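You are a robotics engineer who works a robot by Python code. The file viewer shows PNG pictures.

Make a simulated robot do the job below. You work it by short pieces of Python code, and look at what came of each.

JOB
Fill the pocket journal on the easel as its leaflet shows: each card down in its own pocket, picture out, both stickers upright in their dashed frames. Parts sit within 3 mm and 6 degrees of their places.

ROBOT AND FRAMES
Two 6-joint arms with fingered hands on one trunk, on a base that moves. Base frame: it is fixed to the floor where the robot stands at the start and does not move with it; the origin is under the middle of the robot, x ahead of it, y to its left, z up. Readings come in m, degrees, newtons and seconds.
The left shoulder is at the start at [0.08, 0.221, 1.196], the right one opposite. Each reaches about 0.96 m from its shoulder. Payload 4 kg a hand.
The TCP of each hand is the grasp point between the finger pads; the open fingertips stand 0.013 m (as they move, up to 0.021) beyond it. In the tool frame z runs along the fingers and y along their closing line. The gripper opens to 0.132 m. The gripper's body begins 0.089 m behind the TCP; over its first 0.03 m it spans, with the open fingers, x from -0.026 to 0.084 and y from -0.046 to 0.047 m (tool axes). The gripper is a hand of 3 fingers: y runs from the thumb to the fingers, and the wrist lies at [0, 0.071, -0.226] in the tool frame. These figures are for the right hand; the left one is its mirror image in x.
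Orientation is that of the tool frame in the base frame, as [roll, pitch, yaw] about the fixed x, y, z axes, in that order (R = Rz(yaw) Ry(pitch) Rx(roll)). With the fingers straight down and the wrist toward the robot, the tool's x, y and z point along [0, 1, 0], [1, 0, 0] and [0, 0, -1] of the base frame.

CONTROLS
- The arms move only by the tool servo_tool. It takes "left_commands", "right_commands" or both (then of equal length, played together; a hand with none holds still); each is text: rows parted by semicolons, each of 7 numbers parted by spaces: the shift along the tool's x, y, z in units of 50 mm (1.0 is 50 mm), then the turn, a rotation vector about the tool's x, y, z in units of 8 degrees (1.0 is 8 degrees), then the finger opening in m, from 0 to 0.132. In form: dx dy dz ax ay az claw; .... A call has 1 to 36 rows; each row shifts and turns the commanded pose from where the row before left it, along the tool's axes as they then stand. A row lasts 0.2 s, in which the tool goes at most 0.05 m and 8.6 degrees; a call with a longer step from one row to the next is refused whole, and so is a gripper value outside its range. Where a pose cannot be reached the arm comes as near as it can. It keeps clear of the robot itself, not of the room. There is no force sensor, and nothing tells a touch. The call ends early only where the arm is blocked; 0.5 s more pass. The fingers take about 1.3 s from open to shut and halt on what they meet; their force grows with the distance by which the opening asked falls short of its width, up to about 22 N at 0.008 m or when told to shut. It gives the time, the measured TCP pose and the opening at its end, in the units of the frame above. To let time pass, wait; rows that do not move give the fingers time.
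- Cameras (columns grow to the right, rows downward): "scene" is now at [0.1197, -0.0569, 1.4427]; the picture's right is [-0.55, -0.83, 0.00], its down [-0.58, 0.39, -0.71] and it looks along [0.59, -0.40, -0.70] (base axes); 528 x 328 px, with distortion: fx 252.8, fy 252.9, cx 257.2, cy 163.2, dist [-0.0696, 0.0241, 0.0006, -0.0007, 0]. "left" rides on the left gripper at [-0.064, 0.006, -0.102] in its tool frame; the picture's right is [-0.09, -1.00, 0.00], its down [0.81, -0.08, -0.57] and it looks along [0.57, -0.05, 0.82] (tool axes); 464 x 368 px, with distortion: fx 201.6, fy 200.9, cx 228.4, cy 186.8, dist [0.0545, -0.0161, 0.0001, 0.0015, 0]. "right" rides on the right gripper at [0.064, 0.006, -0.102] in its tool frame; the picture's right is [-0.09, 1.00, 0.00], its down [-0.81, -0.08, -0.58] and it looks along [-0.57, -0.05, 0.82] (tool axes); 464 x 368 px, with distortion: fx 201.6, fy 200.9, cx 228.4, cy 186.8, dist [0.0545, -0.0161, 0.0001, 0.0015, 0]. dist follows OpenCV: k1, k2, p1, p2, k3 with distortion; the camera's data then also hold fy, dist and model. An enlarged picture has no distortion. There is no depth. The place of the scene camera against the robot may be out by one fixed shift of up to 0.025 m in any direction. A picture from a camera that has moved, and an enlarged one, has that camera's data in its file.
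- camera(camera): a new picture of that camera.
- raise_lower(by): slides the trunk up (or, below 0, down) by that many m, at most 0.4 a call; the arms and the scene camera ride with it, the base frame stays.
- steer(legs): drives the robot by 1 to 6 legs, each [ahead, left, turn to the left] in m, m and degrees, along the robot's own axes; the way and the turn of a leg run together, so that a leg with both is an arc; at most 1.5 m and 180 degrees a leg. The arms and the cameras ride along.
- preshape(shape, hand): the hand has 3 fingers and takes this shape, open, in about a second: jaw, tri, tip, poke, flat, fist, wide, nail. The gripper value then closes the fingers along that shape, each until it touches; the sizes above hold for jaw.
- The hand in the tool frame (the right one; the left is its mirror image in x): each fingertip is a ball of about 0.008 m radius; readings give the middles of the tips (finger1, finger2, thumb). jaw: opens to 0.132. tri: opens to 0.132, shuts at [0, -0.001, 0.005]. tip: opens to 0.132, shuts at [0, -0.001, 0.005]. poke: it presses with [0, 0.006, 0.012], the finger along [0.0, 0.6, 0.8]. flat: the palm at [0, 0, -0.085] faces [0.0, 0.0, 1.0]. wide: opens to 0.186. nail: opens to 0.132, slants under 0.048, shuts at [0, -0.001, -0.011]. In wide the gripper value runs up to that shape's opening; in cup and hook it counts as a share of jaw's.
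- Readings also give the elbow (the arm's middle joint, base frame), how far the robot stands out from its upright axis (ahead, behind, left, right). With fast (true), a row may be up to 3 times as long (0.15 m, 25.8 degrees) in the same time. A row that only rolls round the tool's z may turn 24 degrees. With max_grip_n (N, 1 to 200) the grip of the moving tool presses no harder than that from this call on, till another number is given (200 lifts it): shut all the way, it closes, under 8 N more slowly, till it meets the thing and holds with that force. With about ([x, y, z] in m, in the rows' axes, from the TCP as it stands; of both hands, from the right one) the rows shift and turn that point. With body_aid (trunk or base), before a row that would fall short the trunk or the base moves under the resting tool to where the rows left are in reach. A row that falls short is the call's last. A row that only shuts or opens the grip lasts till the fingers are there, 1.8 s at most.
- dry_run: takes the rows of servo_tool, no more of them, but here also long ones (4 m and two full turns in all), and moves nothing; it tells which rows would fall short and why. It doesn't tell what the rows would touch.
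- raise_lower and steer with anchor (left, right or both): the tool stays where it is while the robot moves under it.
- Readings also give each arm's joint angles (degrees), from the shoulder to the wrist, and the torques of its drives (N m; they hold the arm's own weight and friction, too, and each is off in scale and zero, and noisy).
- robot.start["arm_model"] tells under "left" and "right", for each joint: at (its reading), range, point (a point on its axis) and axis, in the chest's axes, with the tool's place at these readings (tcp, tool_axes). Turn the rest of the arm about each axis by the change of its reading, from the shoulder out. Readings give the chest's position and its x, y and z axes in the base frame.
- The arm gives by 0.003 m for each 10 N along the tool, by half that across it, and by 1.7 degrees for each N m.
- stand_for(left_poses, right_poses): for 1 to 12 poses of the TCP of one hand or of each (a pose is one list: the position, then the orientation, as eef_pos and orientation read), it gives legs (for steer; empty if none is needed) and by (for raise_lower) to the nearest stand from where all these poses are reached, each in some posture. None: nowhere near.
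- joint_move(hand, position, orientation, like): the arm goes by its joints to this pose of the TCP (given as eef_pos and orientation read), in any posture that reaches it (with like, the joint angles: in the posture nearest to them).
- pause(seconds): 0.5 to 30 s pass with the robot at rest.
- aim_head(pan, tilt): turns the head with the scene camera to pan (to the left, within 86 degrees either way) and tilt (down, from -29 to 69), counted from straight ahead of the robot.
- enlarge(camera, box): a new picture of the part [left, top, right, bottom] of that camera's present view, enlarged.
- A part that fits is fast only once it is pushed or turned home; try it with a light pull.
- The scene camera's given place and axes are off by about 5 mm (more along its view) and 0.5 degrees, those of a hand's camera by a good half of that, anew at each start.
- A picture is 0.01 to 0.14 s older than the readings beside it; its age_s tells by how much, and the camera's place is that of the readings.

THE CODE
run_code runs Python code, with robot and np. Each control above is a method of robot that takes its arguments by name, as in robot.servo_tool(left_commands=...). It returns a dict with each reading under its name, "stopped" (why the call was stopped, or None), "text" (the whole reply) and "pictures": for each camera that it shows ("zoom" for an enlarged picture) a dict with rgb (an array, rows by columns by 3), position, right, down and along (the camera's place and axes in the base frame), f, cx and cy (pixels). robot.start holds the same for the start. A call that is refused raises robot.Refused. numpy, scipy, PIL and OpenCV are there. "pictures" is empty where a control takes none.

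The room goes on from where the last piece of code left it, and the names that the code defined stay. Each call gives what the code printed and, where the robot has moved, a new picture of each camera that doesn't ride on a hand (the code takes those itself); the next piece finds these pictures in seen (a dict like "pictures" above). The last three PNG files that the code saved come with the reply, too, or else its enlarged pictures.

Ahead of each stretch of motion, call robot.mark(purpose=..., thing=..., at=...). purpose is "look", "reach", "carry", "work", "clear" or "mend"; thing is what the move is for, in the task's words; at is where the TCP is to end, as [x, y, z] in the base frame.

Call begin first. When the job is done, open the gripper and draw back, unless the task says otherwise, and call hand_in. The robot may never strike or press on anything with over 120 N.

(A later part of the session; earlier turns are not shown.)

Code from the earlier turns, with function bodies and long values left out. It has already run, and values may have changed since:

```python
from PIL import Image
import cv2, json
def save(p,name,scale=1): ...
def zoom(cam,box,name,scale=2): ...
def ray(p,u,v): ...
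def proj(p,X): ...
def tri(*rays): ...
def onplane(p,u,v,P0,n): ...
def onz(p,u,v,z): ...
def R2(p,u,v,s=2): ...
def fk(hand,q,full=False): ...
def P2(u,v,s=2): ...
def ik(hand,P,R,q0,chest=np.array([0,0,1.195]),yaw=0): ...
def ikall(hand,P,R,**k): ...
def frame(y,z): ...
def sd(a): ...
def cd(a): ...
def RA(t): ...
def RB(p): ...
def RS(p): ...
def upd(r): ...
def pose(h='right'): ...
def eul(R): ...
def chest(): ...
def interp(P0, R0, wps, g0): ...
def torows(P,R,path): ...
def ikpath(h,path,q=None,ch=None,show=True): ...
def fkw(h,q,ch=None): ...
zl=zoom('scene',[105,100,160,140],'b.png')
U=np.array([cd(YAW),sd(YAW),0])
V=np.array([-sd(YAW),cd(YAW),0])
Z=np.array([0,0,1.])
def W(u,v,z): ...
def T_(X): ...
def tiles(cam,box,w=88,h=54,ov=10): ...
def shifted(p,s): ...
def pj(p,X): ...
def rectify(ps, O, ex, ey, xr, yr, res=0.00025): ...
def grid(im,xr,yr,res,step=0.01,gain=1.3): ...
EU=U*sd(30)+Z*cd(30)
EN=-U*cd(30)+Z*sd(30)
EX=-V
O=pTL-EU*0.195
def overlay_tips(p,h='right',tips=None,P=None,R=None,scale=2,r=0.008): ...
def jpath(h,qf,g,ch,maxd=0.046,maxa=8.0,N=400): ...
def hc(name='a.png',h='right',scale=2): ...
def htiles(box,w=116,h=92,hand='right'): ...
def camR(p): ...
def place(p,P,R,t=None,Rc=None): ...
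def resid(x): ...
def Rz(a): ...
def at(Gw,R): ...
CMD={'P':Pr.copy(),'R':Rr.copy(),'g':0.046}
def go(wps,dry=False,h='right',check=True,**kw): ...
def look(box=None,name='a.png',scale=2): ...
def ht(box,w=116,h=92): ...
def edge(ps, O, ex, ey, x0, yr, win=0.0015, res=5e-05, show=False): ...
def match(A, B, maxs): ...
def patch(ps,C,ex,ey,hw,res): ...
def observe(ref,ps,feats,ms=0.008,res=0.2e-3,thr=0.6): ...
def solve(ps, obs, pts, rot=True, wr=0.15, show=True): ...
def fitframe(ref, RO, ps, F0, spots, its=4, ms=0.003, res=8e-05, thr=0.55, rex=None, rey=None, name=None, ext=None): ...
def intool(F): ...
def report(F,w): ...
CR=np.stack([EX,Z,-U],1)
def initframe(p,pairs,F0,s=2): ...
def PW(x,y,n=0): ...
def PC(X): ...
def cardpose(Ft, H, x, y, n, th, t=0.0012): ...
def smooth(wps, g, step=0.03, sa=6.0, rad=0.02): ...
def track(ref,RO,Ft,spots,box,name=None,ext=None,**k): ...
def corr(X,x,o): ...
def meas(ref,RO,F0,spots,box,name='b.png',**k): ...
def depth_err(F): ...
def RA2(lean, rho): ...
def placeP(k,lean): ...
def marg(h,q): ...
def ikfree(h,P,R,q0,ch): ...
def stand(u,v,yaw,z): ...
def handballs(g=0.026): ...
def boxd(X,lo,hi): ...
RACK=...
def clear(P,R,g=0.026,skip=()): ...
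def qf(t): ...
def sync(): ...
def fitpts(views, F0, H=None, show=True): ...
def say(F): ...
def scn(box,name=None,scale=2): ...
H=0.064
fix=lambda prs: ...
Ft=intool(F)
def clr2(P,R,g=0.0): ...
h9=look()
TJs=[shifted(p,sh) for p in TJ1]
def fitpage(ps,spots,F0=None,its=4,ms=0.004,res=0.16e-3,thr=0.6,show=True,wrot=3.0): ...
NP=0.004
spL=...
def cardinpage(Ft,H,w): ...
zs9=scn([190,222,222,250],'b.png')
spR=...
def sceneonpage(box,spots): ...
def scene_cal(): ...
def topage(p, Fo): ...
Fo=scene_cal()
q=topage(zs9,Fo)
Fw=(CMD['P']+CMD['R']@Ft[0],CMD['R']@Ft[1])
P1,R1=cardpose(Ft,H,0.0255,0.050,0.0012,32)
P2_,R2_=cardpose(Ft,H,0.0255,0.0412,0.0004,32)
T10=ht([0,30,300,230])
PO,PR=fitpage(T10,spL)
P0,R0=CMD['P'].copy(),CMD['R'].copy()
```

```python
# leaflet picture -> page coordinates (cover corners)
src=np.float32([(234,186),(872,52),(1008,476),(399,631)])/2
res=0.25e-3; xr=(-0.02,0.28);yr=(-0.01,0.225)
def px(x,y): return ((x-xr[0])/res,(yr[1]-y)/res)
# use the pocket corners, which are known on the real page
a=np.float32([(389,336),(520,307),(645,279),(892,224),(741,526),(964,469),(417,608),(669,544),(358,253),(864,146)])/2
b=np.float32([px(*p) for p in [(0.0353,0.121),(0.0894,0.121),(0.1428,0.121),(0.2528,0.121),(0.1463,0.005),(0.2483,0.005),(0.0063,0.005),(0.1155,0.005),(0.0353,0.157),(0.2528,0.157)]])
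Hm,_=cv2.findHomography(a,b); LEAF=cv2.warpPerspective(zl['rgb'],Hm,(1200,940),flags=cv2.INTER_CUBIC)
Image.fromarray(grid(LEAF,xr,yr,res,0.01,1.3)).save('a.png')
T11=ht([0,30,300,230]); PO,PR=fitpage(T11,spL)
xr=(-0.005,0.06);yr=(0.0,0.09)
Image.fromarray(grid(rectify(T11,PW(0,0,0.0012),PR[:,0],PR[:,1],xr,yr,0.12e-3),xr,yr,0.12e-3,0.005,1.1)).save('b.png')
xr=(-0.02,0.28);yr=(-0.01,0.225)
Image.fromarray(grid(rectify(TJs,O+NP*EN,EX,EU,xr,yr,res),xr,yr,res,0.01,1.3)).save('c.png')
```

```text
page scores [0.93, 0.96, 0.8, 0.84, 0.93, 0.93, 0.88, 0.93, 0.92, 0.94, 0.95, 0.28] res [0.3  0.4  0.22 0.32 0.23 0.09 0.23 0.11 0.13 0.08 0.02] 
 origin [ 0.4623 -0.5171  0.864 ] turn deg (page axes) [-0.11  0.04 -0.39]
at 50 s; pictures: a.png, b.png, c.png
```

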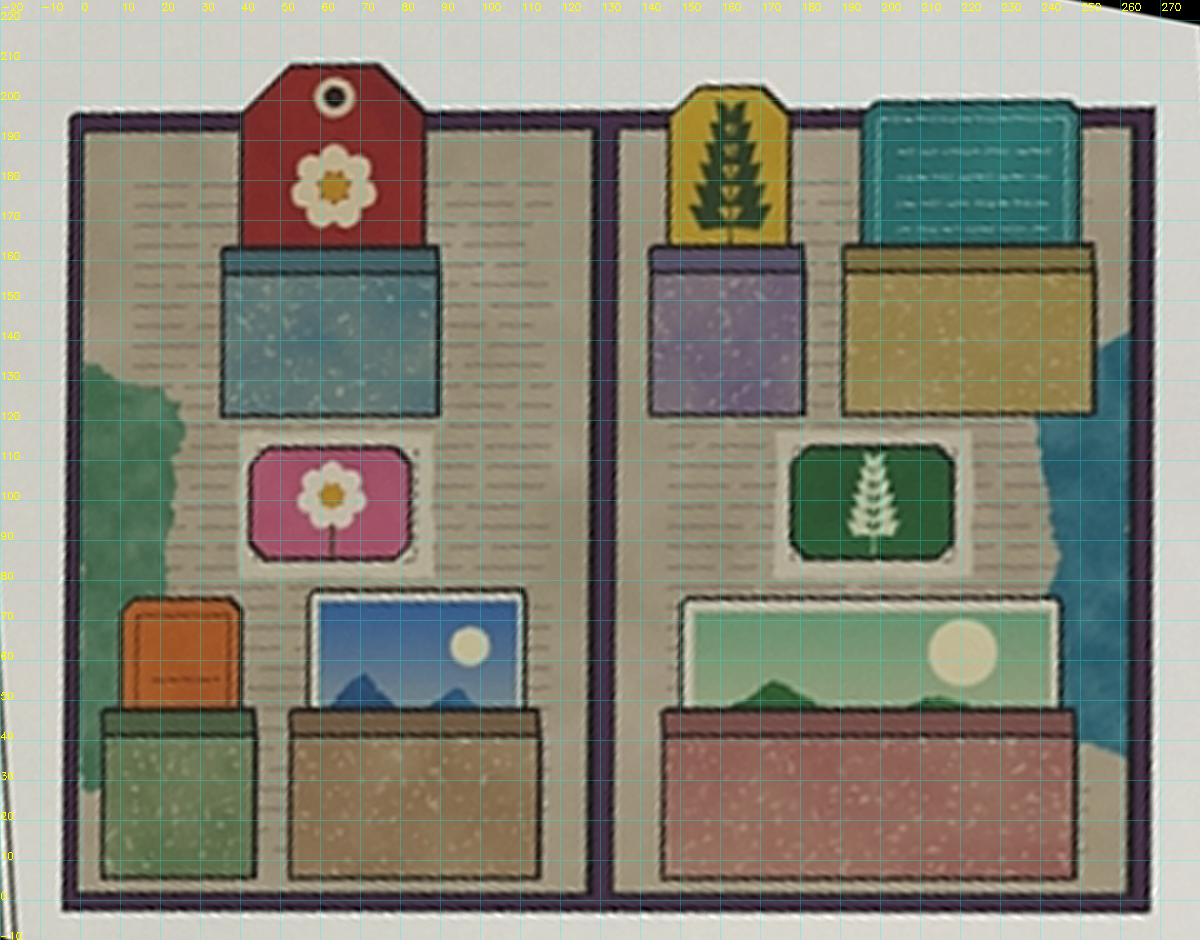

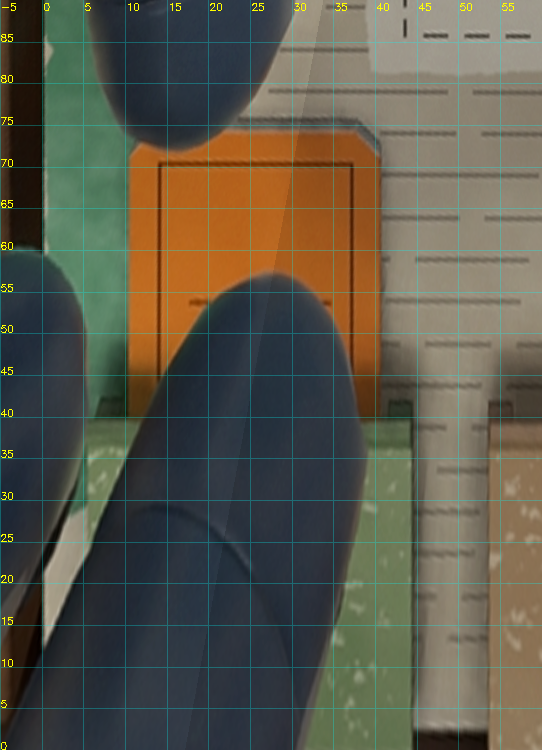

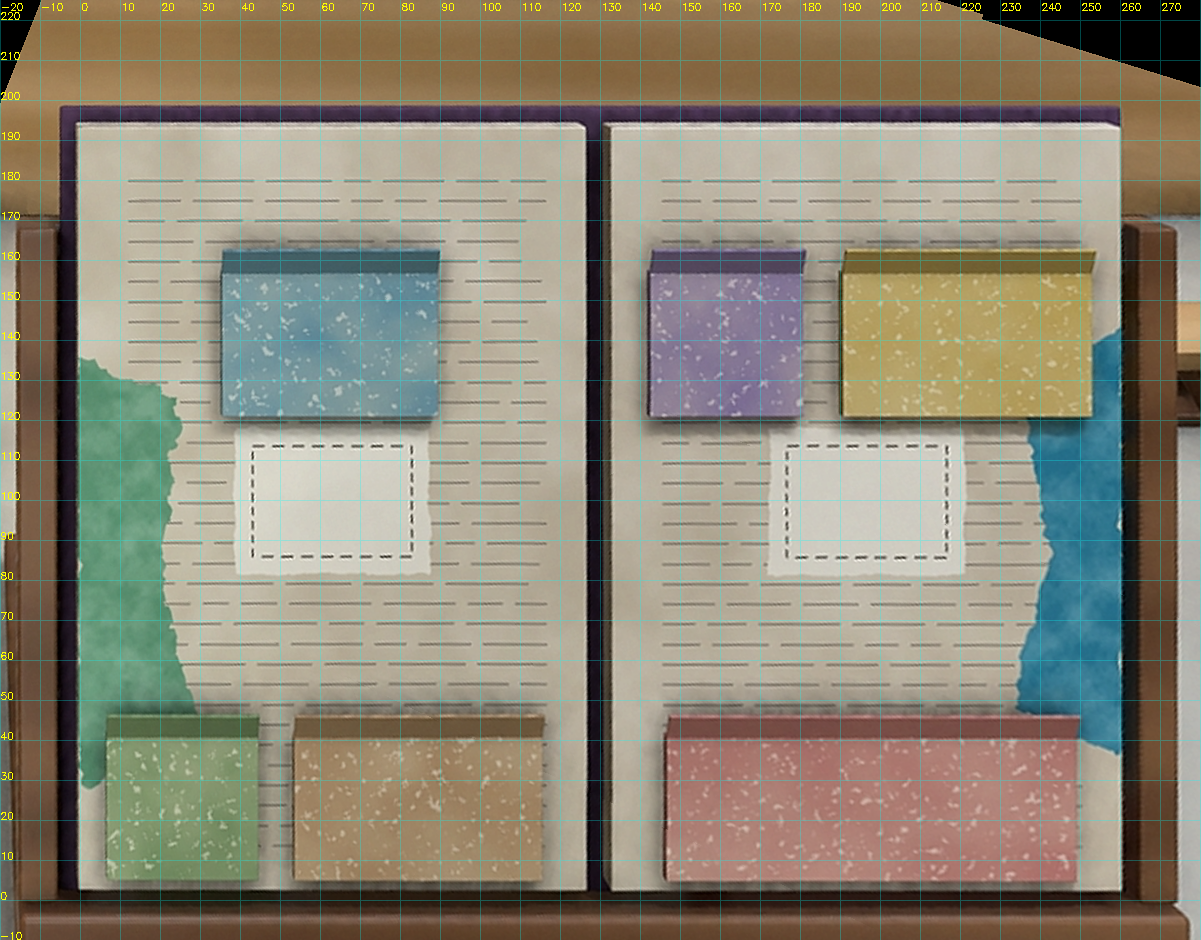

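```python
RACK.pop('or')
for k in RACK: u,v,w,t_=RACK[k]; RACK[k]=(u+0.0026,v+0.0018,w,t_)
def show(path,skip=(),Ft=None,H=None,w=None,every=1):
    qs=ikpath('right',path,show=False)
    for (P,R,g),q in list(zip(path,qs))[::every]:
        s=''
        if Ft is not None:
            L=np.array([[a*w/2,-b*H,0] for a in(-1,-0.5,0,0.5,1) for b in(0,0.5,1)]); X=P+(Ft[0]+L@Ft[1].T)@R.T; Xp=PC(X);Xt=T_(X)
            d={'page':boxd(Xp,[-0.016,-0.02,-0.02],[0.278,0.198,0]).min(),'lips':min(boxd(Xp,[0,0.0,0.0035],[0.26,0.047,0.007]).min(),boxd(Xp,[0.035,0.12,0.0035],[0.255,0.163,0.007]).min())}
            for k,(u,v,w_,top) in RACK.items():
                if k not in skip: d[k]=boxd(Xt,[u-0.002,v-w_/2,0.83],[u+0.002,v+w_/2,top]).min()
            k=min(d,key=d.get); s='card: %s %.0f'%(k,d[k]*1000)
        print(T_(P).round(3),clear(P,R,g,skip),s,np.delete(q,2).round(0))
sync()
Rp=RA2(0,0); Gp=W(0.620,-0.4263,0.889); Pg=at(Gp,Rp); Ppre=Pg+Z*0.045+V*0.012
P0,R0=CMD['P'].copy(),CMD['R'].copy()
path=smooth([(P0+0.012*EN+0.03*V,R0),(W(0.50,-0.415,0.985),RA2(0,-10)),(W(0.59,-0.40,0.965),RA2(0,-3)),(Ppre,Rp)],0.024,step=0.036,rad=0.04)
path[0]=(path[0][0],path[0][1],0.005)
show(path); print(clear(Pg,Rp,0.016,skip=('green',)))
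```

```text
[ 0.483 -0.526  0.982] ('page', 13.1, 2)  [ -26.   16.  100.  -42.  -98. -149.]
[ 0.481 -0.504  0.985] ('page', 13.4, 1)  [ -27.   18.   98.  -42.  -99. -147.]
[ 0.486 -0.476  0.985] ('page', 23.6, 0)  [ -28.   21.   95.  -40.  -97. -145.]
[ 0.493 -0.445  0.985] ('page', 49.1, 0)  [ -29.   23.   91.  -38.  -95. -143.]
[ 0.505 -0.418  0.984] ('page', 73.1, 8)  [ -29.   26.   87.  -36.  -92. -140.]
[ 0.534 -0.409  0.977] ('page', 56.5, 16)  [ -27.   29.   83.  -33.  -87. -139.]
[ 0.564 -0.404  0.971] ('page', 41.8, 16)  [ -24.   31.   77.  -31.  -83. -139.]
[ 0.59  -0.403  0.962] ('page', 36.6, 16)  [ -22.   33.   73.  -29.  -78. -138.]
[ 0.608 -0.409  0.949] ('page', 28.2, 16)  [ -20.   34.   70.  -27.  -74. -138.]
[ 0.62  -0.414  0.938] ('page', 24.9, 16)  [ -18.   34.   68.  -26.  -71. -138.]
('easelside', 20.5, 16)
at 50 s; pictures: none, as the robot has not moved
```

```python
robot.mark(purpose='reach',thing='green photo card',at=Pg.round(3).tolist())
go(path); sync()
h12=look()
def topview(k,name='b.png',du=0.02,dv=0.015,res=0.12e-3):
    u,v,w,top=RACK[k]; X=np.array([W(u+a*du,v+b*(w/2+dv),top) for a in(-1,1) for b in(-1,1)]); uv=proj(look(None,None),X)
    box=[int(max(0,uv[:,0].min())),int(max(0,uv[:,1].min())),int(min(464,uv[:,0].max())),int(min(368,uv[:,1].max()))]
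    box[0]=min(box[0],464-90);box[1]=min(box[1],368-72)
    T=ht(box,90,72); xr=(-v-w/2-dv,-v+w/2+dv);yr=(u-du,u+du)
    Image.fromarray(grid(rectify(T,W(0,0,top),EX,U,xr,yr,res),xr,yr,res,0.005,1.1)).save(name); return T
T12=topview('green')
```

```text
rows 10 max dq 5.1 end [ -18.   34.   68.  -26.  -71. -138.] J6 range -99.0 -71.0 elbow max 100.0
stopped None t 52.7 err mm (u,v,z) [ 0.1 -1.  -1.1] deg [-0.1 -0.1 -0.2] grip 0.0234 [[0.0129, 0.0201, 0.0053], [-0.012, 0.0199, 0.0053], [0.0, -0.0216, 0.0038]]
at 53 s; pictures: scene, a.png, b.png
```

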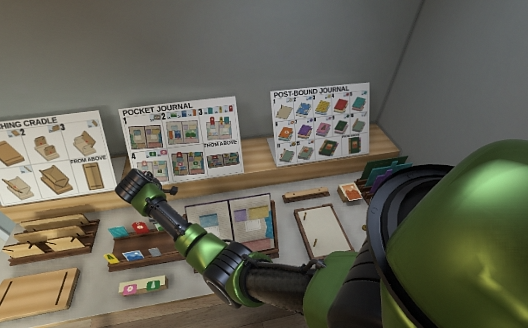

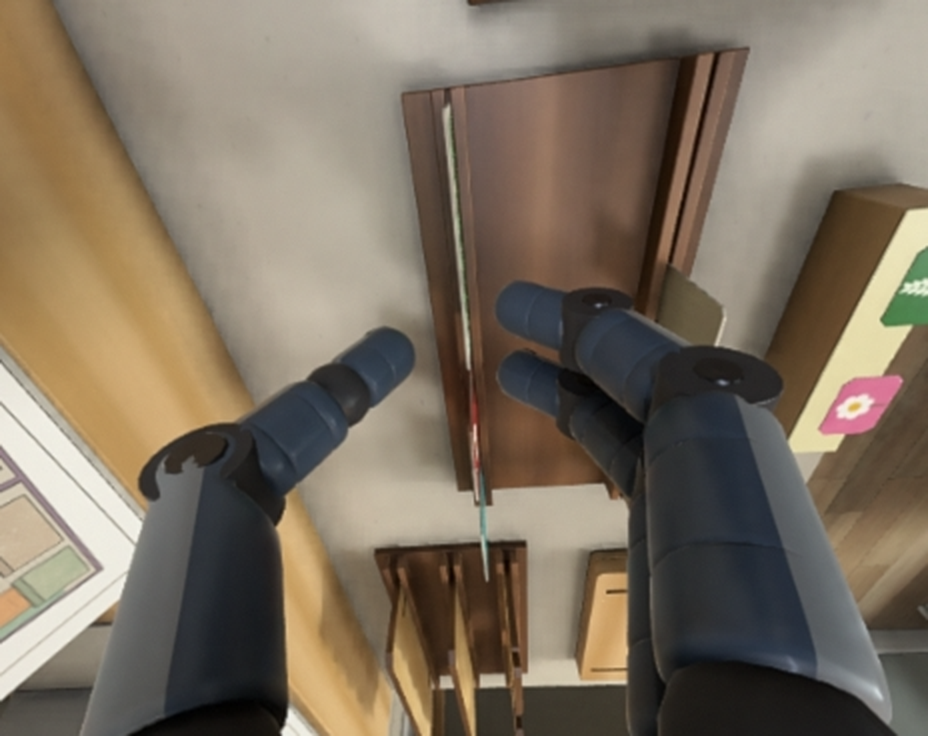

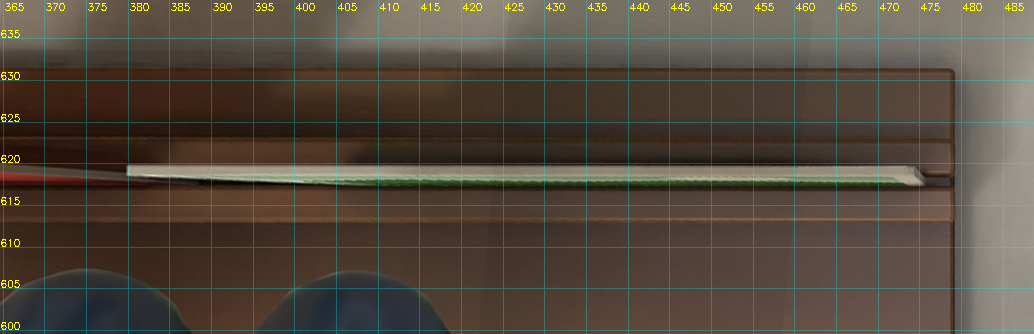

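```python
Gp=W(0.6192,-0.4267,0.8888); Pg=at(Gp,Rp)
go([(Pg+Z*0.016,Rp,0.016,0.03),(Pg,Rp,0.016,0.008),(Pg,Rp,0.0,0.01)],max_grip_n=6)
z13=look([190,120,280,215],'a.png')
robot.mark(purpose='carry',thing='green photo card',at=placeP('green',0).round(3).tolist())
go([(Pg+Z*0.008,Rp,0.0,0.01),(Pg+Z*0.04+V*0.003,Rp,0.0,0.017)]); sync()
h14=look(None,'b.png')
zs14=scn([135,200,195,250],'c.png')
```

```text
rows 5 max dq 2.0 end [ -18.   31.   64.  -27.  -66. -136.] J6 range -70.0 -66.0 elbow max 68.0
stopped None t 55.0 err mm (u,v,z) [-0.5  1.8 -0.5] deg [-0.1 -0.2 -0.2] grip 0.0004 [[0.0121, 0.006, 0.0057], [-0.0117, 0.0073, 0.0046], [-0.0004, -0.0081, 0.0035]]
rows 3 max dq 2.3 end [ -18.   32.   70.  -26.  -71. -138.] J6 range -71.0 -67.0 elbow max 70.0
stopped None t 56.3 err mm (u,v,z) [-1.   1.  -0.4] deg [-0.1 -0.2 -0.2] grip 0.0 [[0.0121, 0.006, 0.0057], [-0.0117, 0.0073, 0.0046], [-0.0004, -0.0081, 0.0035]]
at 56 s; pictures: scene, a.png, b.png, c.png
```

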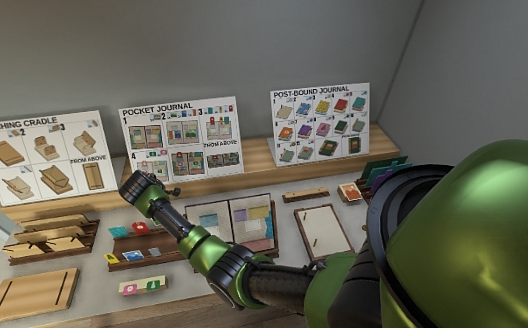

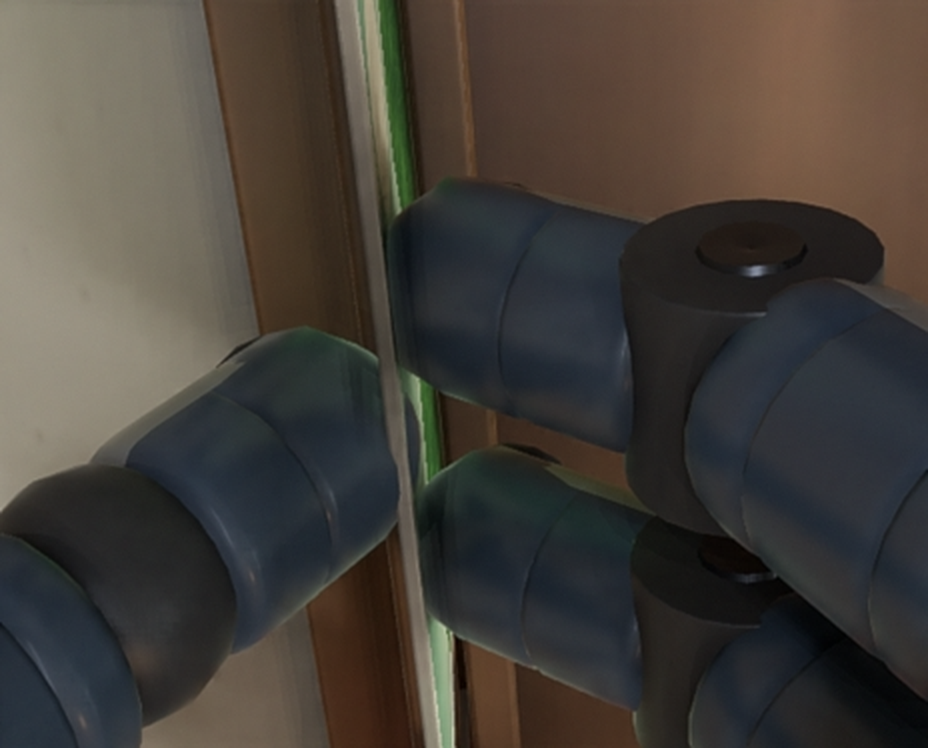

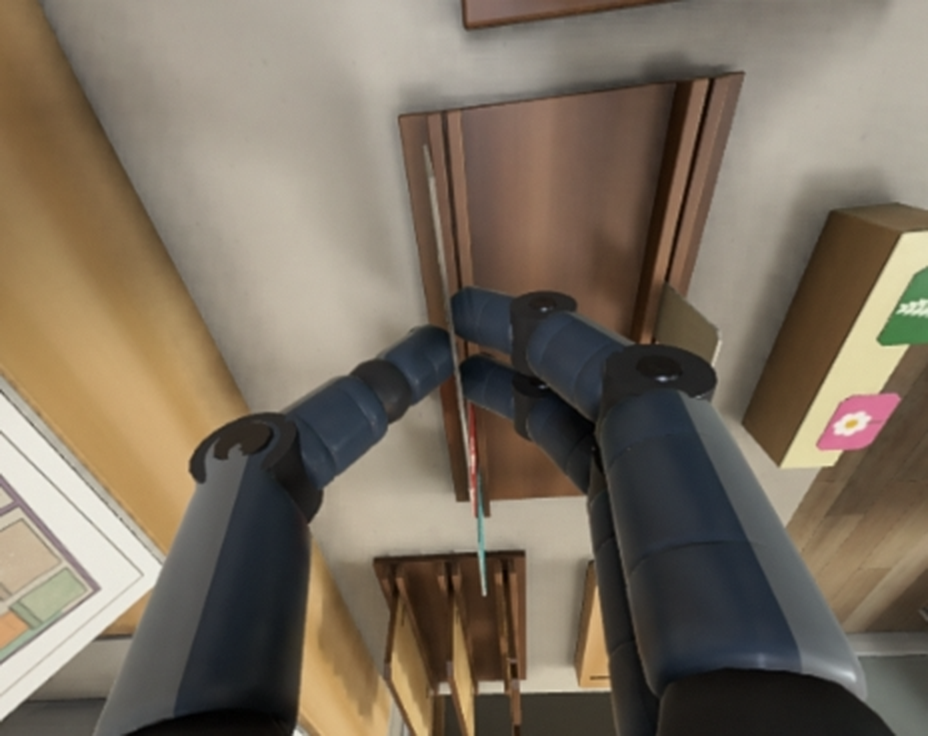

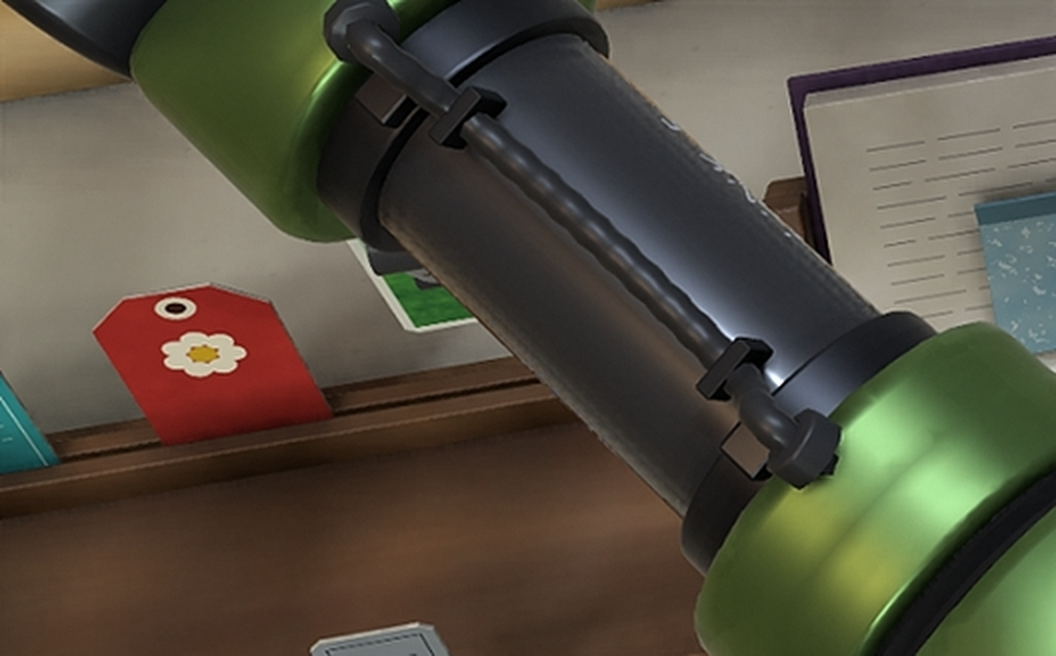

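```python
za=look([185,55,260,115],'a.png'); zb=look([200,160,275,220],'b.png')
```

```text
at 56 s; pictures: a.png, b.png
```

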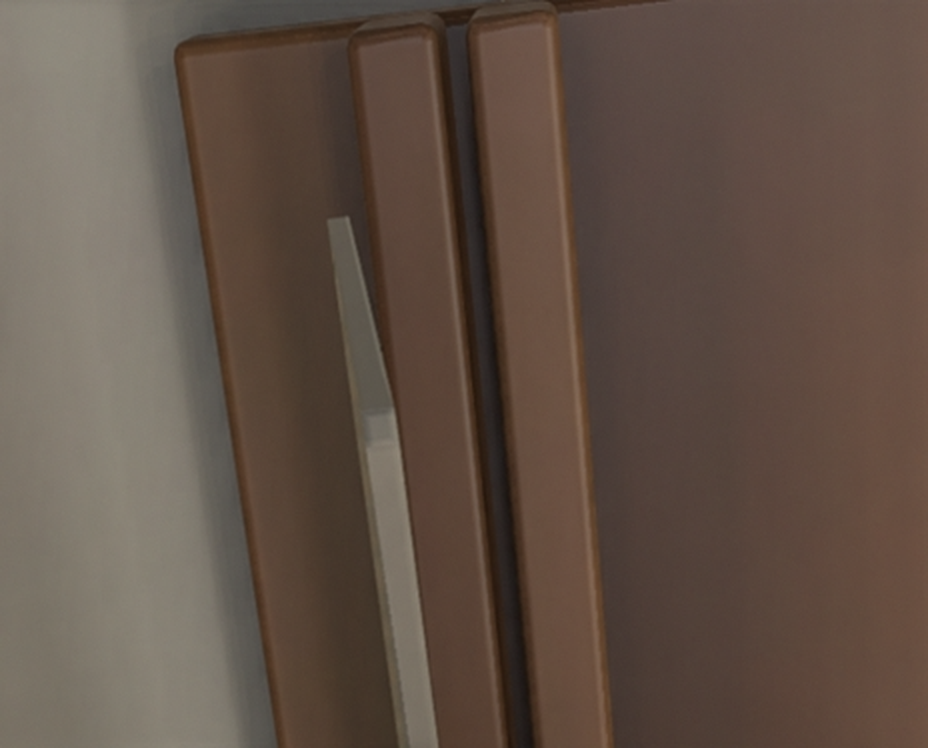

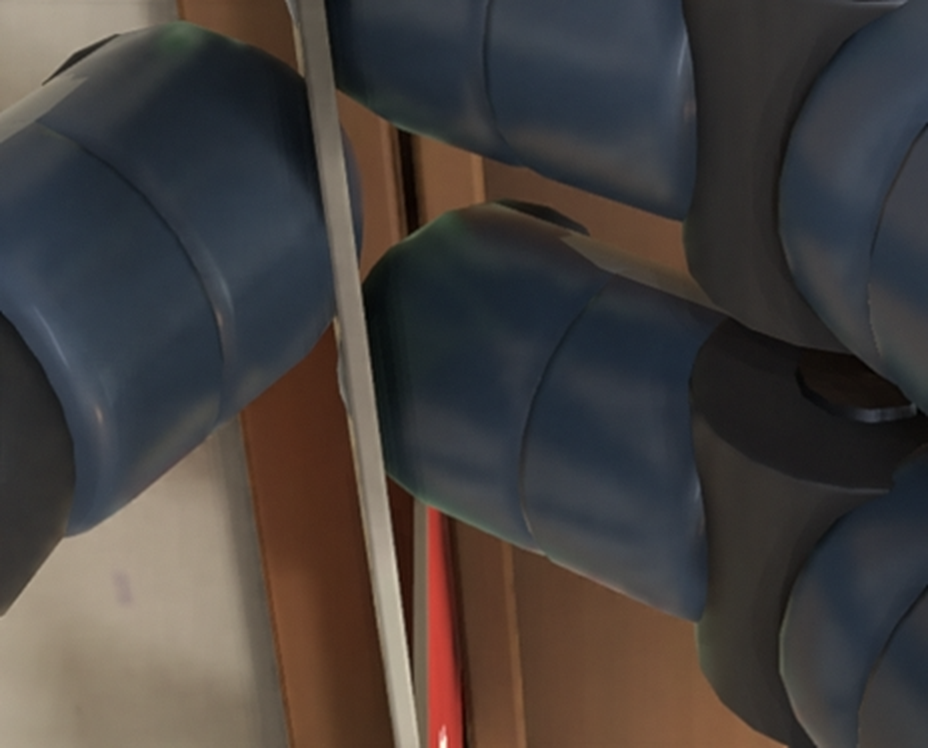

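```python
zb=look([200,200,275,260],'b.png')
```

```text
at 56 s; pictures: b.png
```

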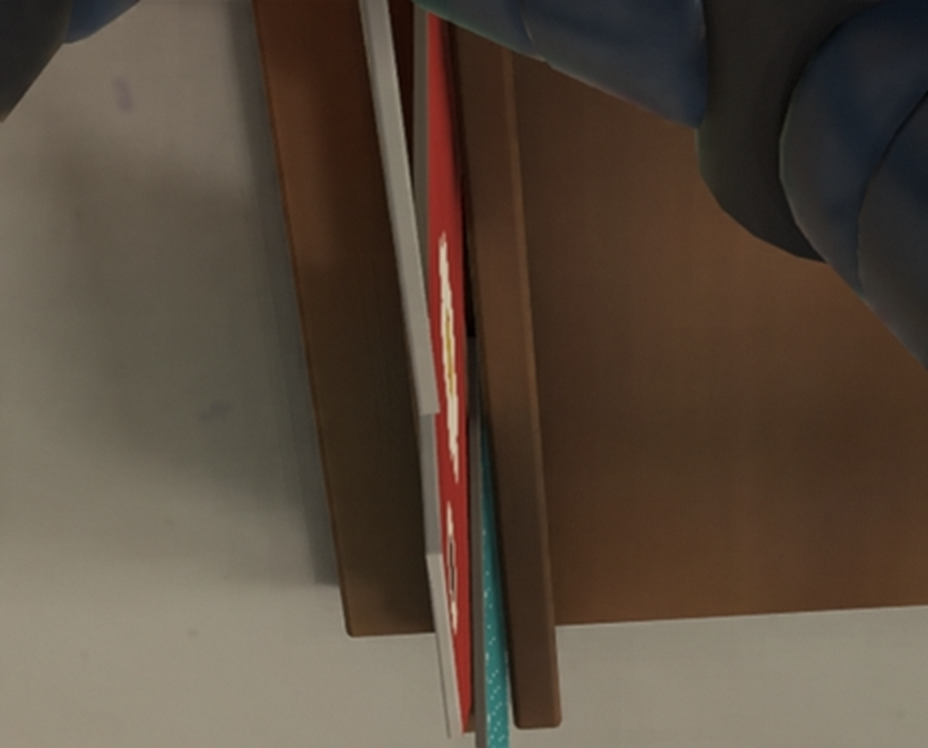

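```python
def edgepts(prs): # [(x,y),front px,back px]
    out=[]
    for (x,y),a,b in prs: out+=[((x,y,0),a),((x,y,-0.0012),b)]
    return out
H=0.066;w=0.094;c=0.0012
F,_=fitpts([(za,edgepts([((w/2,-c),(394,408),(362,410)),((w/2-c,0),(398,443),(367,446)),((w/2,-H+c),(349,216),(329,218))]),False),(zb,edgepts([((-w/2+c,0),(439,411),(420,414))]),False)],(W(0.619,-0.424,0.934),CR),H)
Ft=intool(F)
for th in (31,32,33,34):
    Pi,Ri=cardpose(Ft,H,0.1973,0.040,0.0003,th); print(th,clr2(Pi,Ri),clear(Pi,Ri,0.0,skip=('green',)),clear(Pi,Ri,0.005,skip=('green',)))
```

```text
res [2.  1.1 1.3 1.6 0.5 0.5 0.7 0.7] scene shift [0. 0. 0.] H 66.0
top [ 0.6182 -0.4253  0.9358] lean back -5.1 roll left 0.1 yaw 0.7
f1 ball centre in card axes (right,up,out) mm [10.1 -8.1  6.6]
f2 ball centre in card axes (right,up,out) mm [-13.8  -6.9   7.4]
th ball centre in card axes (right,up,out) mm [-2.2 -7.2 -7.8]
31 (array([16.3555, 10.0745,  4.2578]), array([196., 153.])) ('upP', -0.2, 2) ('upP', -1.2, 2)
32 (array([17.2867, 11.3623,  6.2199]), array([196., 152.])) ('upP', 1.4, 2) ('upP', 0.4, 2)
33 (array([18.2102, 12.644 ,  8.1767]), array([196., 152.])) ('upP', 3.2, 2) ('upP', 2.1, 2)
34 (array([19.1259, 13.9193, 10.1278]), array([196., 152.])) ('upP', 5.0, 2) ('upP', 4.0, 2)
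at 56 s; pictures: none, as the robot has not moved
```

```python
TH=33.5
Pa,Ra=cardpose(Ft,H,0.1973,0.055,0.008,TH)
P0,R0=CMD['P'].copy(),CMD['R'].copy()
path=smooth([(W(0.60,-0.408,0.975),R0),(W(0.455,-0.415,0.99),Ra),(Pa+0.022*EN+0.05*V,Ra),(Pa,Ra)],0.0,step=0.04,rad=0.05)
show(path,skip=('green',),Ft=Ft,H=H,w=w); _=go(path,dry=True)
```

```text
[ 0.612 -0.418  0.949] ('page', 23.1, 16) card: red 24 [ -19.   32.   72.  -26.  -74. -138.]
[ 0.6   -0.411  0.967] ('page', 34.0, 16) card: red 22 [ -20.   32.   76.  -27.  -77. -139.]
[ 0.579 -0.409  0.977] ('page', 35.3, 16) card: red 37 [ -22.   30.   81.  -27.  -81. -139.]
[ 0.547 -0.411  0.98 ] ('page', 40.1, 16) card: gray 39 [ -24.   27.   87.  -27.  -85. -138.]
[ 0.513 -0.412  0.984] ('page', 60.1, 16) card: gray 27 [ -26.   23.   93.  -28.  -88. -137.]
[ 0.477 -0.414  0.988] ('page', 82.6, 2) card: page 41 [ -29.   20.   98.  -29.  -92. -136.]
[ 0.456 -0.432  0.99 ] ('page', 76.0, 2) card: page 40 [ -30.   17.  104.  -29.  -94. -136.]
[ 0.456 -0.47   0.99 ] ('page', 50.3, 2) card: lips 27 [ -27.   13.  110.  -28.  -95. -139.]
[ 0.456 -0.508  0.989] ('page', 41.2, 2) card: lips 27 [ -23.    9.  115.  -26.  -94. -143.]
[ 0.457 -0.546  0.989] ('upP', 33.7, 2) card: lips 26 [ -19.    5.  119.  -24.  -94. -146.]
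[ 0.457 -0.582  0.989] ('upP', 32.6, 2) card: lips 26 [ -14.    2.  123.  -22.  -93. -150.]
[ 0.458 -0.616  0.989] ('upP', 33.1, 2) card: lips 26 [ -10.   -1.  126.  -19.  -92. -154.]
[ 0.459 -0.648  0.988] ('upP', 33.1, 2) card: lips 25 [  -5.   -3.  128.  -16.  -91. -158.]
[ 0.463 -0.674  0.985] ('upP', 25.9, 2) card: lips 20 [   0.   -4.  129.  -14.  -89. -161.]
[ 0.471 -0.697  0.981] ('upP', 16.9, 2) card: lips 12 [   4.   -4.  129.  -11.  -88. -164.]
[ 0.478 -0.713  0.977] ('upP', 9.7, 2) card: lips 8 [   8.   -4.  128.   -9.  -86. -167.]
rows 16 max dq 6.2 end [   8.   -4.  128.   -9.  -86. -167.] J6 range -95.0 -74.0 elbow max 129.0
every row is in reach
right fingertips at the last pose, as now bent (base frame): [[0.543, -0.674, 0.972], [0.54, -0.65, 0.972], [0.556, -0.66, 0.973]]
at 56 s; pictures: scene
```

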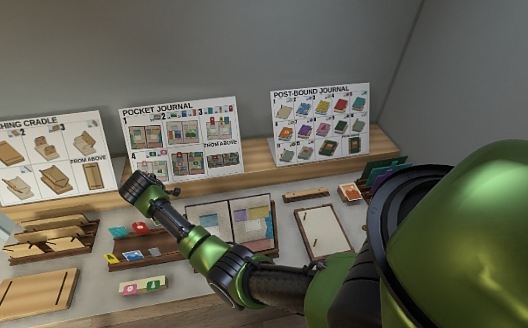

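```python
robot.mark(purpose='carry',thing='green photo card',at=Pa.round(3).tolist())
go(path); sync()
h15=look(); za=look([185,55,260,115],'b.png')
zs15=scn([200,195,290,265],'c.png')
```

```text
rows 16 max dq 6.2 end [   8.   -4.  128.   -9.  -86. -167.] J6 range -95.0 -74.0 elbow max 129.0
stopped None t 60.0 err mm (u,v,z) [ 0.  -0.7 -0.8] deg [0.21 0.13 0.22] grip 0.0 [[0.0121, 0.006, 0.0057], [-0.0127, 0.0064, 0.0052], [-0.0004, -0.0081, 0.0035]]
at 60 s; pictures: scene, a.png, b.png, c.png
```

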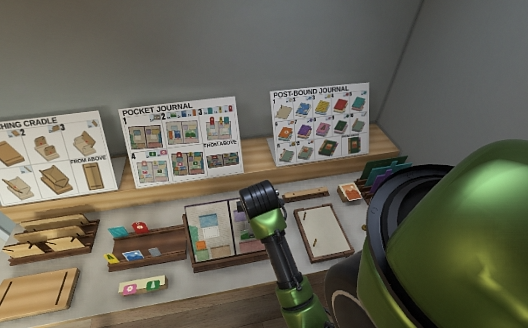

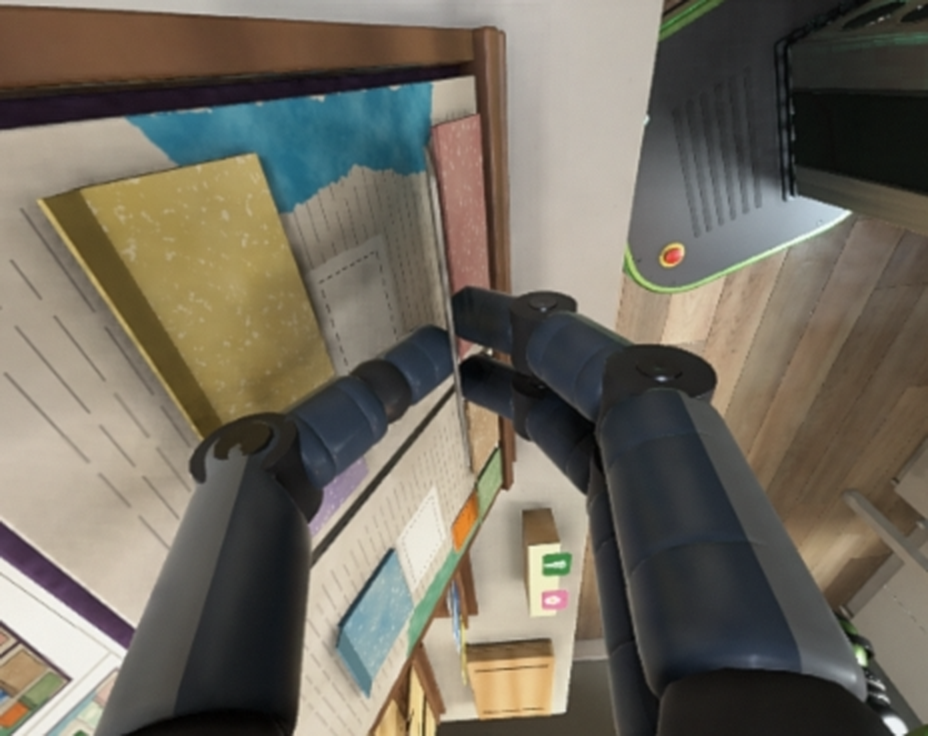

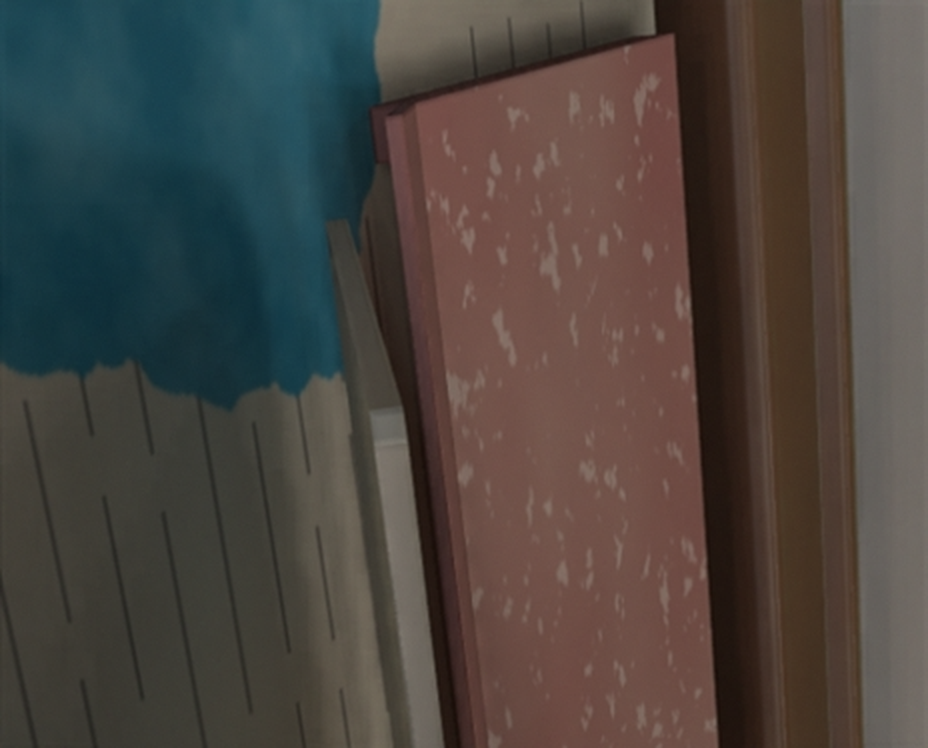

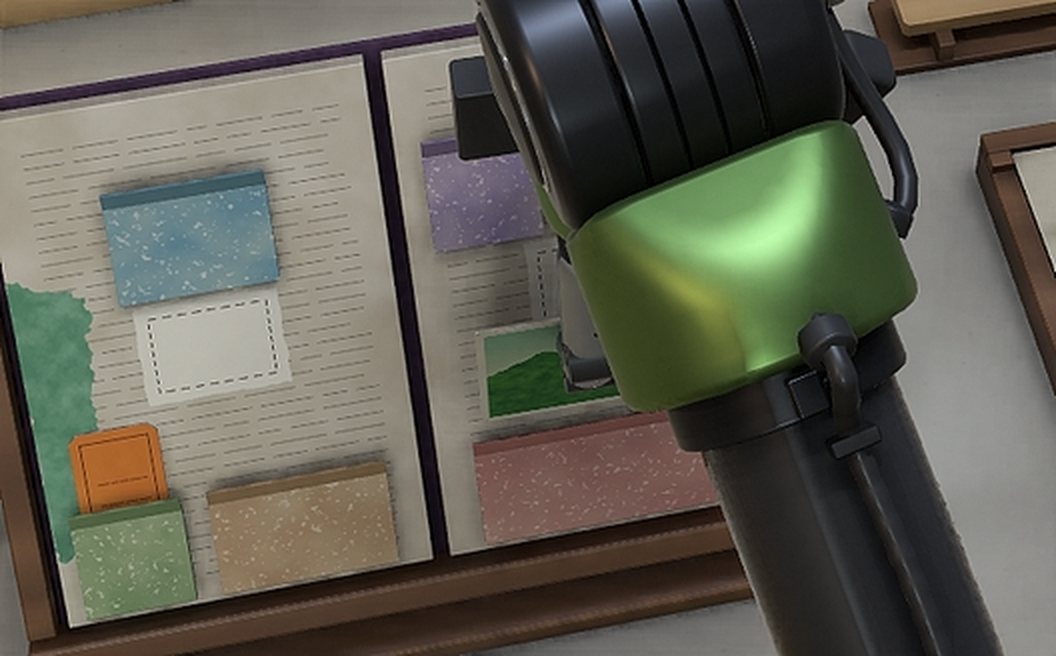

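```python
spR2=[(0.218,0.0845,0,0.005),(0.218,0.110,0,0.004),(0.21,0.147,NP,0.006),(0.243,0.147,NP,0.006),(0.215,0.129,NP,0.006),(0.243,0.129,NP,0.006),(0.238,0.022,NP,0.008),(0.218,0.022,NP,0.008),(0.198,0.022,NP,0.008),(0.24,0.085,0,0.008),(0.236,0.062,0,0.007)]
T15=ht([0,30,290,215]); PO,PR=fitpage(T15,spR2)
zb=look([200,200,275,260],'b.png')
xr=(0.2,0.265);yr=(0.0,0.07)
Image.fromarray(np.hstack([grid(rectify([za],PW(0,0,n_),PR[:,0],PR[:,1],xr,yr,0.1e-3),xr,yr,0.1e-3,0.005,1.5) for n_ in (0,NP)])).save('a.png')
cardinpage(Ft,H,w)
```

```text
page scores [0.89, 0.85, 0.85, 0.9, 0.9, 0.87, 0.0, 0.0, 0.0, 0.89, 0.92] res [0.06 0.36 0.05 0.06 0.16 0.08 0.15 0.13] 
 origin [ 0.4583 -0.5169  0.8658] turn deg (page axes) [-0.52  0.48 -0.43]
lower left [151.5  54.8   5.3]
lower right [245.5  54.8   5.5]
top mid [198.4 109.6  42.2]
at 60 s; pictures: b.png, a.png
```

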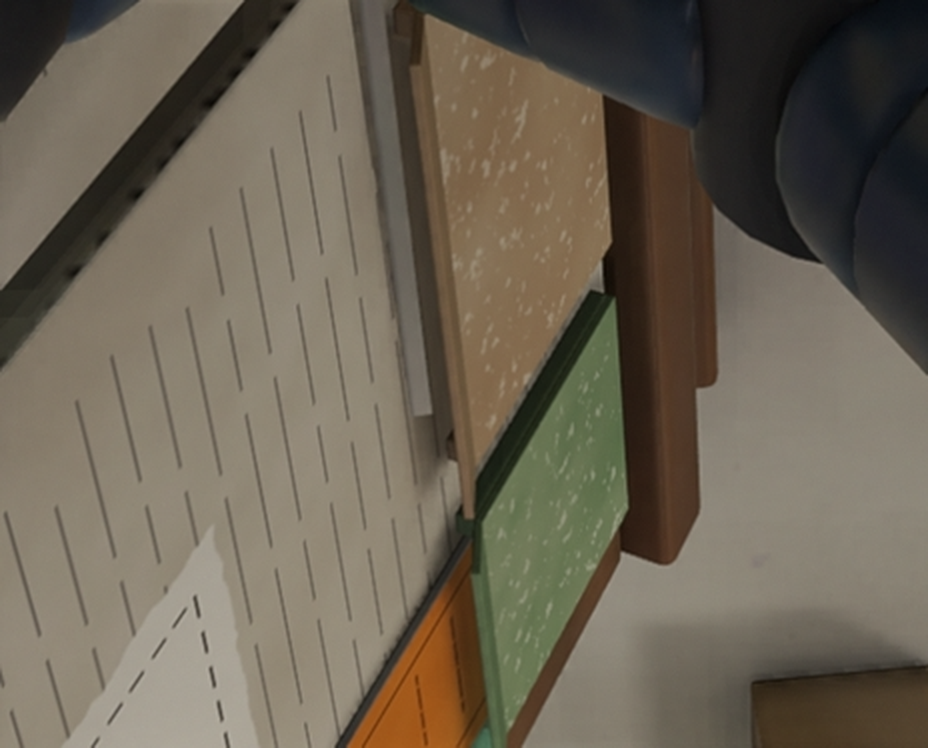

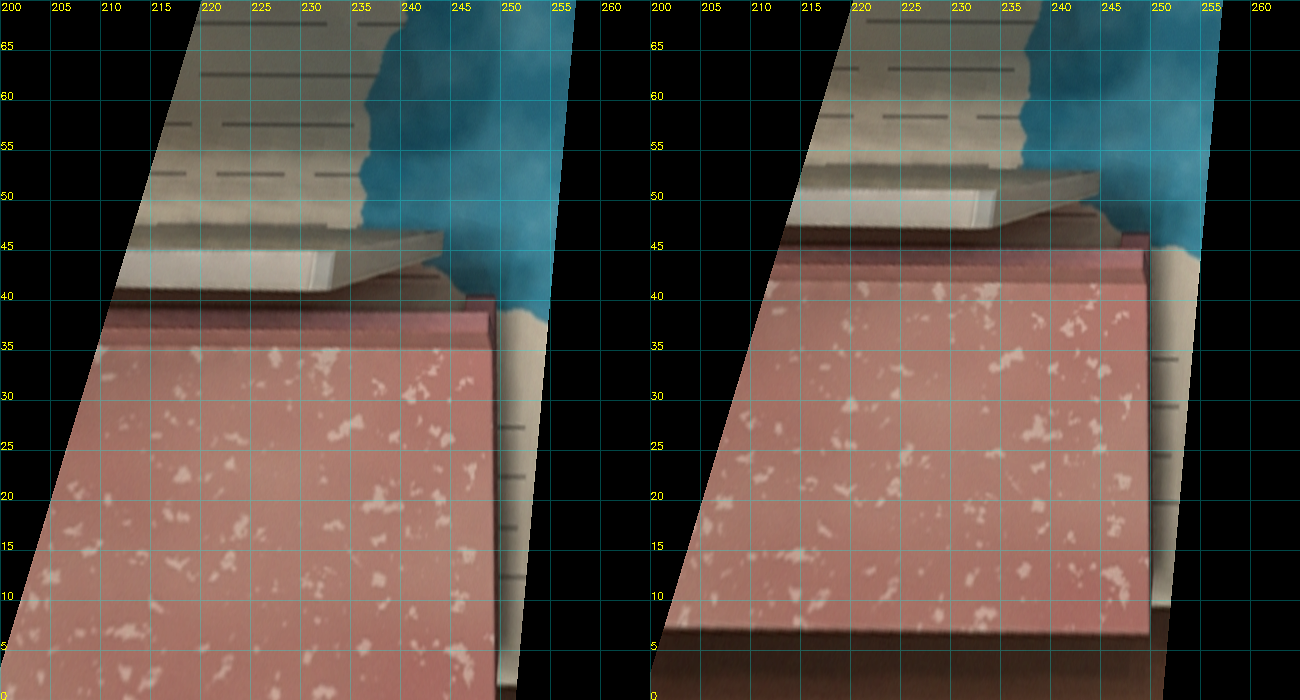

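```python
T15=ht([0,30,290,350])
spAll=spR2+[(0.044,0.0845,0,0.005),(0.084,0.0845,0,0.005),(0.084,0.111,0,0.004),(0.08,0.129,NP,0.006),(0.064,0.022,NP,0.008)]
for i in range(2): PO,PR=fitpage(T15,spAll,F0=(PO,PR),its=2,ms=0.006)
Image.fromarray(np.hstack([grid(rectify([za],PW(0,0,n_),PR[:,0],PR[:,1],xr,yr,0.1e-3),xr,yr,0.1e-3,0.005,1.5) for n_ in (0,NP)])).save('a.png')
Image.fromarray(np.hstack([grid(rectify(TJs,O+n_*EN,EX,EU,xr,yr,0.1e-3),xr,yr,0.1e-3,0.005,1.5) for n_ in (0,NP)])).save('b.png')
F,_=fitpts([(za,edgepts([((w/2,-c),(403,407),(370,410)),((w/2-c,0),(407,442),(375,445)),((w/2,-H+c),(347,219),(327,222))]),False),(zb,edgepts([((-w/2+c,0),(433,414),(414,417))]),False)],(CMD['P']+CMD['R']@Ft[0],CMD['R']@Ft[1]),H)
Ft=intool(F); cardinpage(Ft,H,w)
```

```text
page scores [0.81, 0.89, 0.84, 0.85, 0.91, 0.91, 0.95, 0.95, 0.88, 0.91, 0.92, 0.87, 0.94, 0.87, 0.92, 0.81] res [0.45 0.53 0.25 0.19 0.19 0.13 0.03 0.08 0.14 0.53 0.53 0.15 0.21 0.17
 0.63 0.62] 
 origin [ 0.46   -0.5177  0.8635] turn deg (page axes) [ 0.09  0.09 -0.1 ]
page scores [0.82, 0.88, 0.84, 0.85, 0.92, 0.91, 0.94, 0.94, 0.88, 0.92, 0.92, 0.86, 0.94, 0.86, 0.93, 0.8] res [0.45 0.53 0.25 0.18 0.19 0.13 0.03 0.08 0.14 0.53 0.53 0.15 0.21 0.18
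 0.62 0.6 ] 
 origin [ 0.46   -0.5177  0.8635] turn deg (page axes) [ 0.09  0.09 -0.1 ]
res [1.8 1.3 1.3 1.7 0.4 0.4 0.7 0.7] scene shift [0. 0. 0.] H 66.0
top [ 0.4772 -0.7164  0.9795] lean back -3.7 roll left -0.7 yaw -0.3
f1 ball centre in card axes (right,up,out) mm [10.1 -8.1  6.6]
f2 ball centre in card axes (right,up,out) mm [-14.7  -7.6   6.8]
th ball centre in card axes (right,up,out) mm [-2.2 -7.3 -7.7]
lower left [150.8  55.7   5.7]
lower right [244.8  54.6   5.8]
top mid [198.4 110.1  42.3]
at 60 s; pictures: a.png, b.png
```

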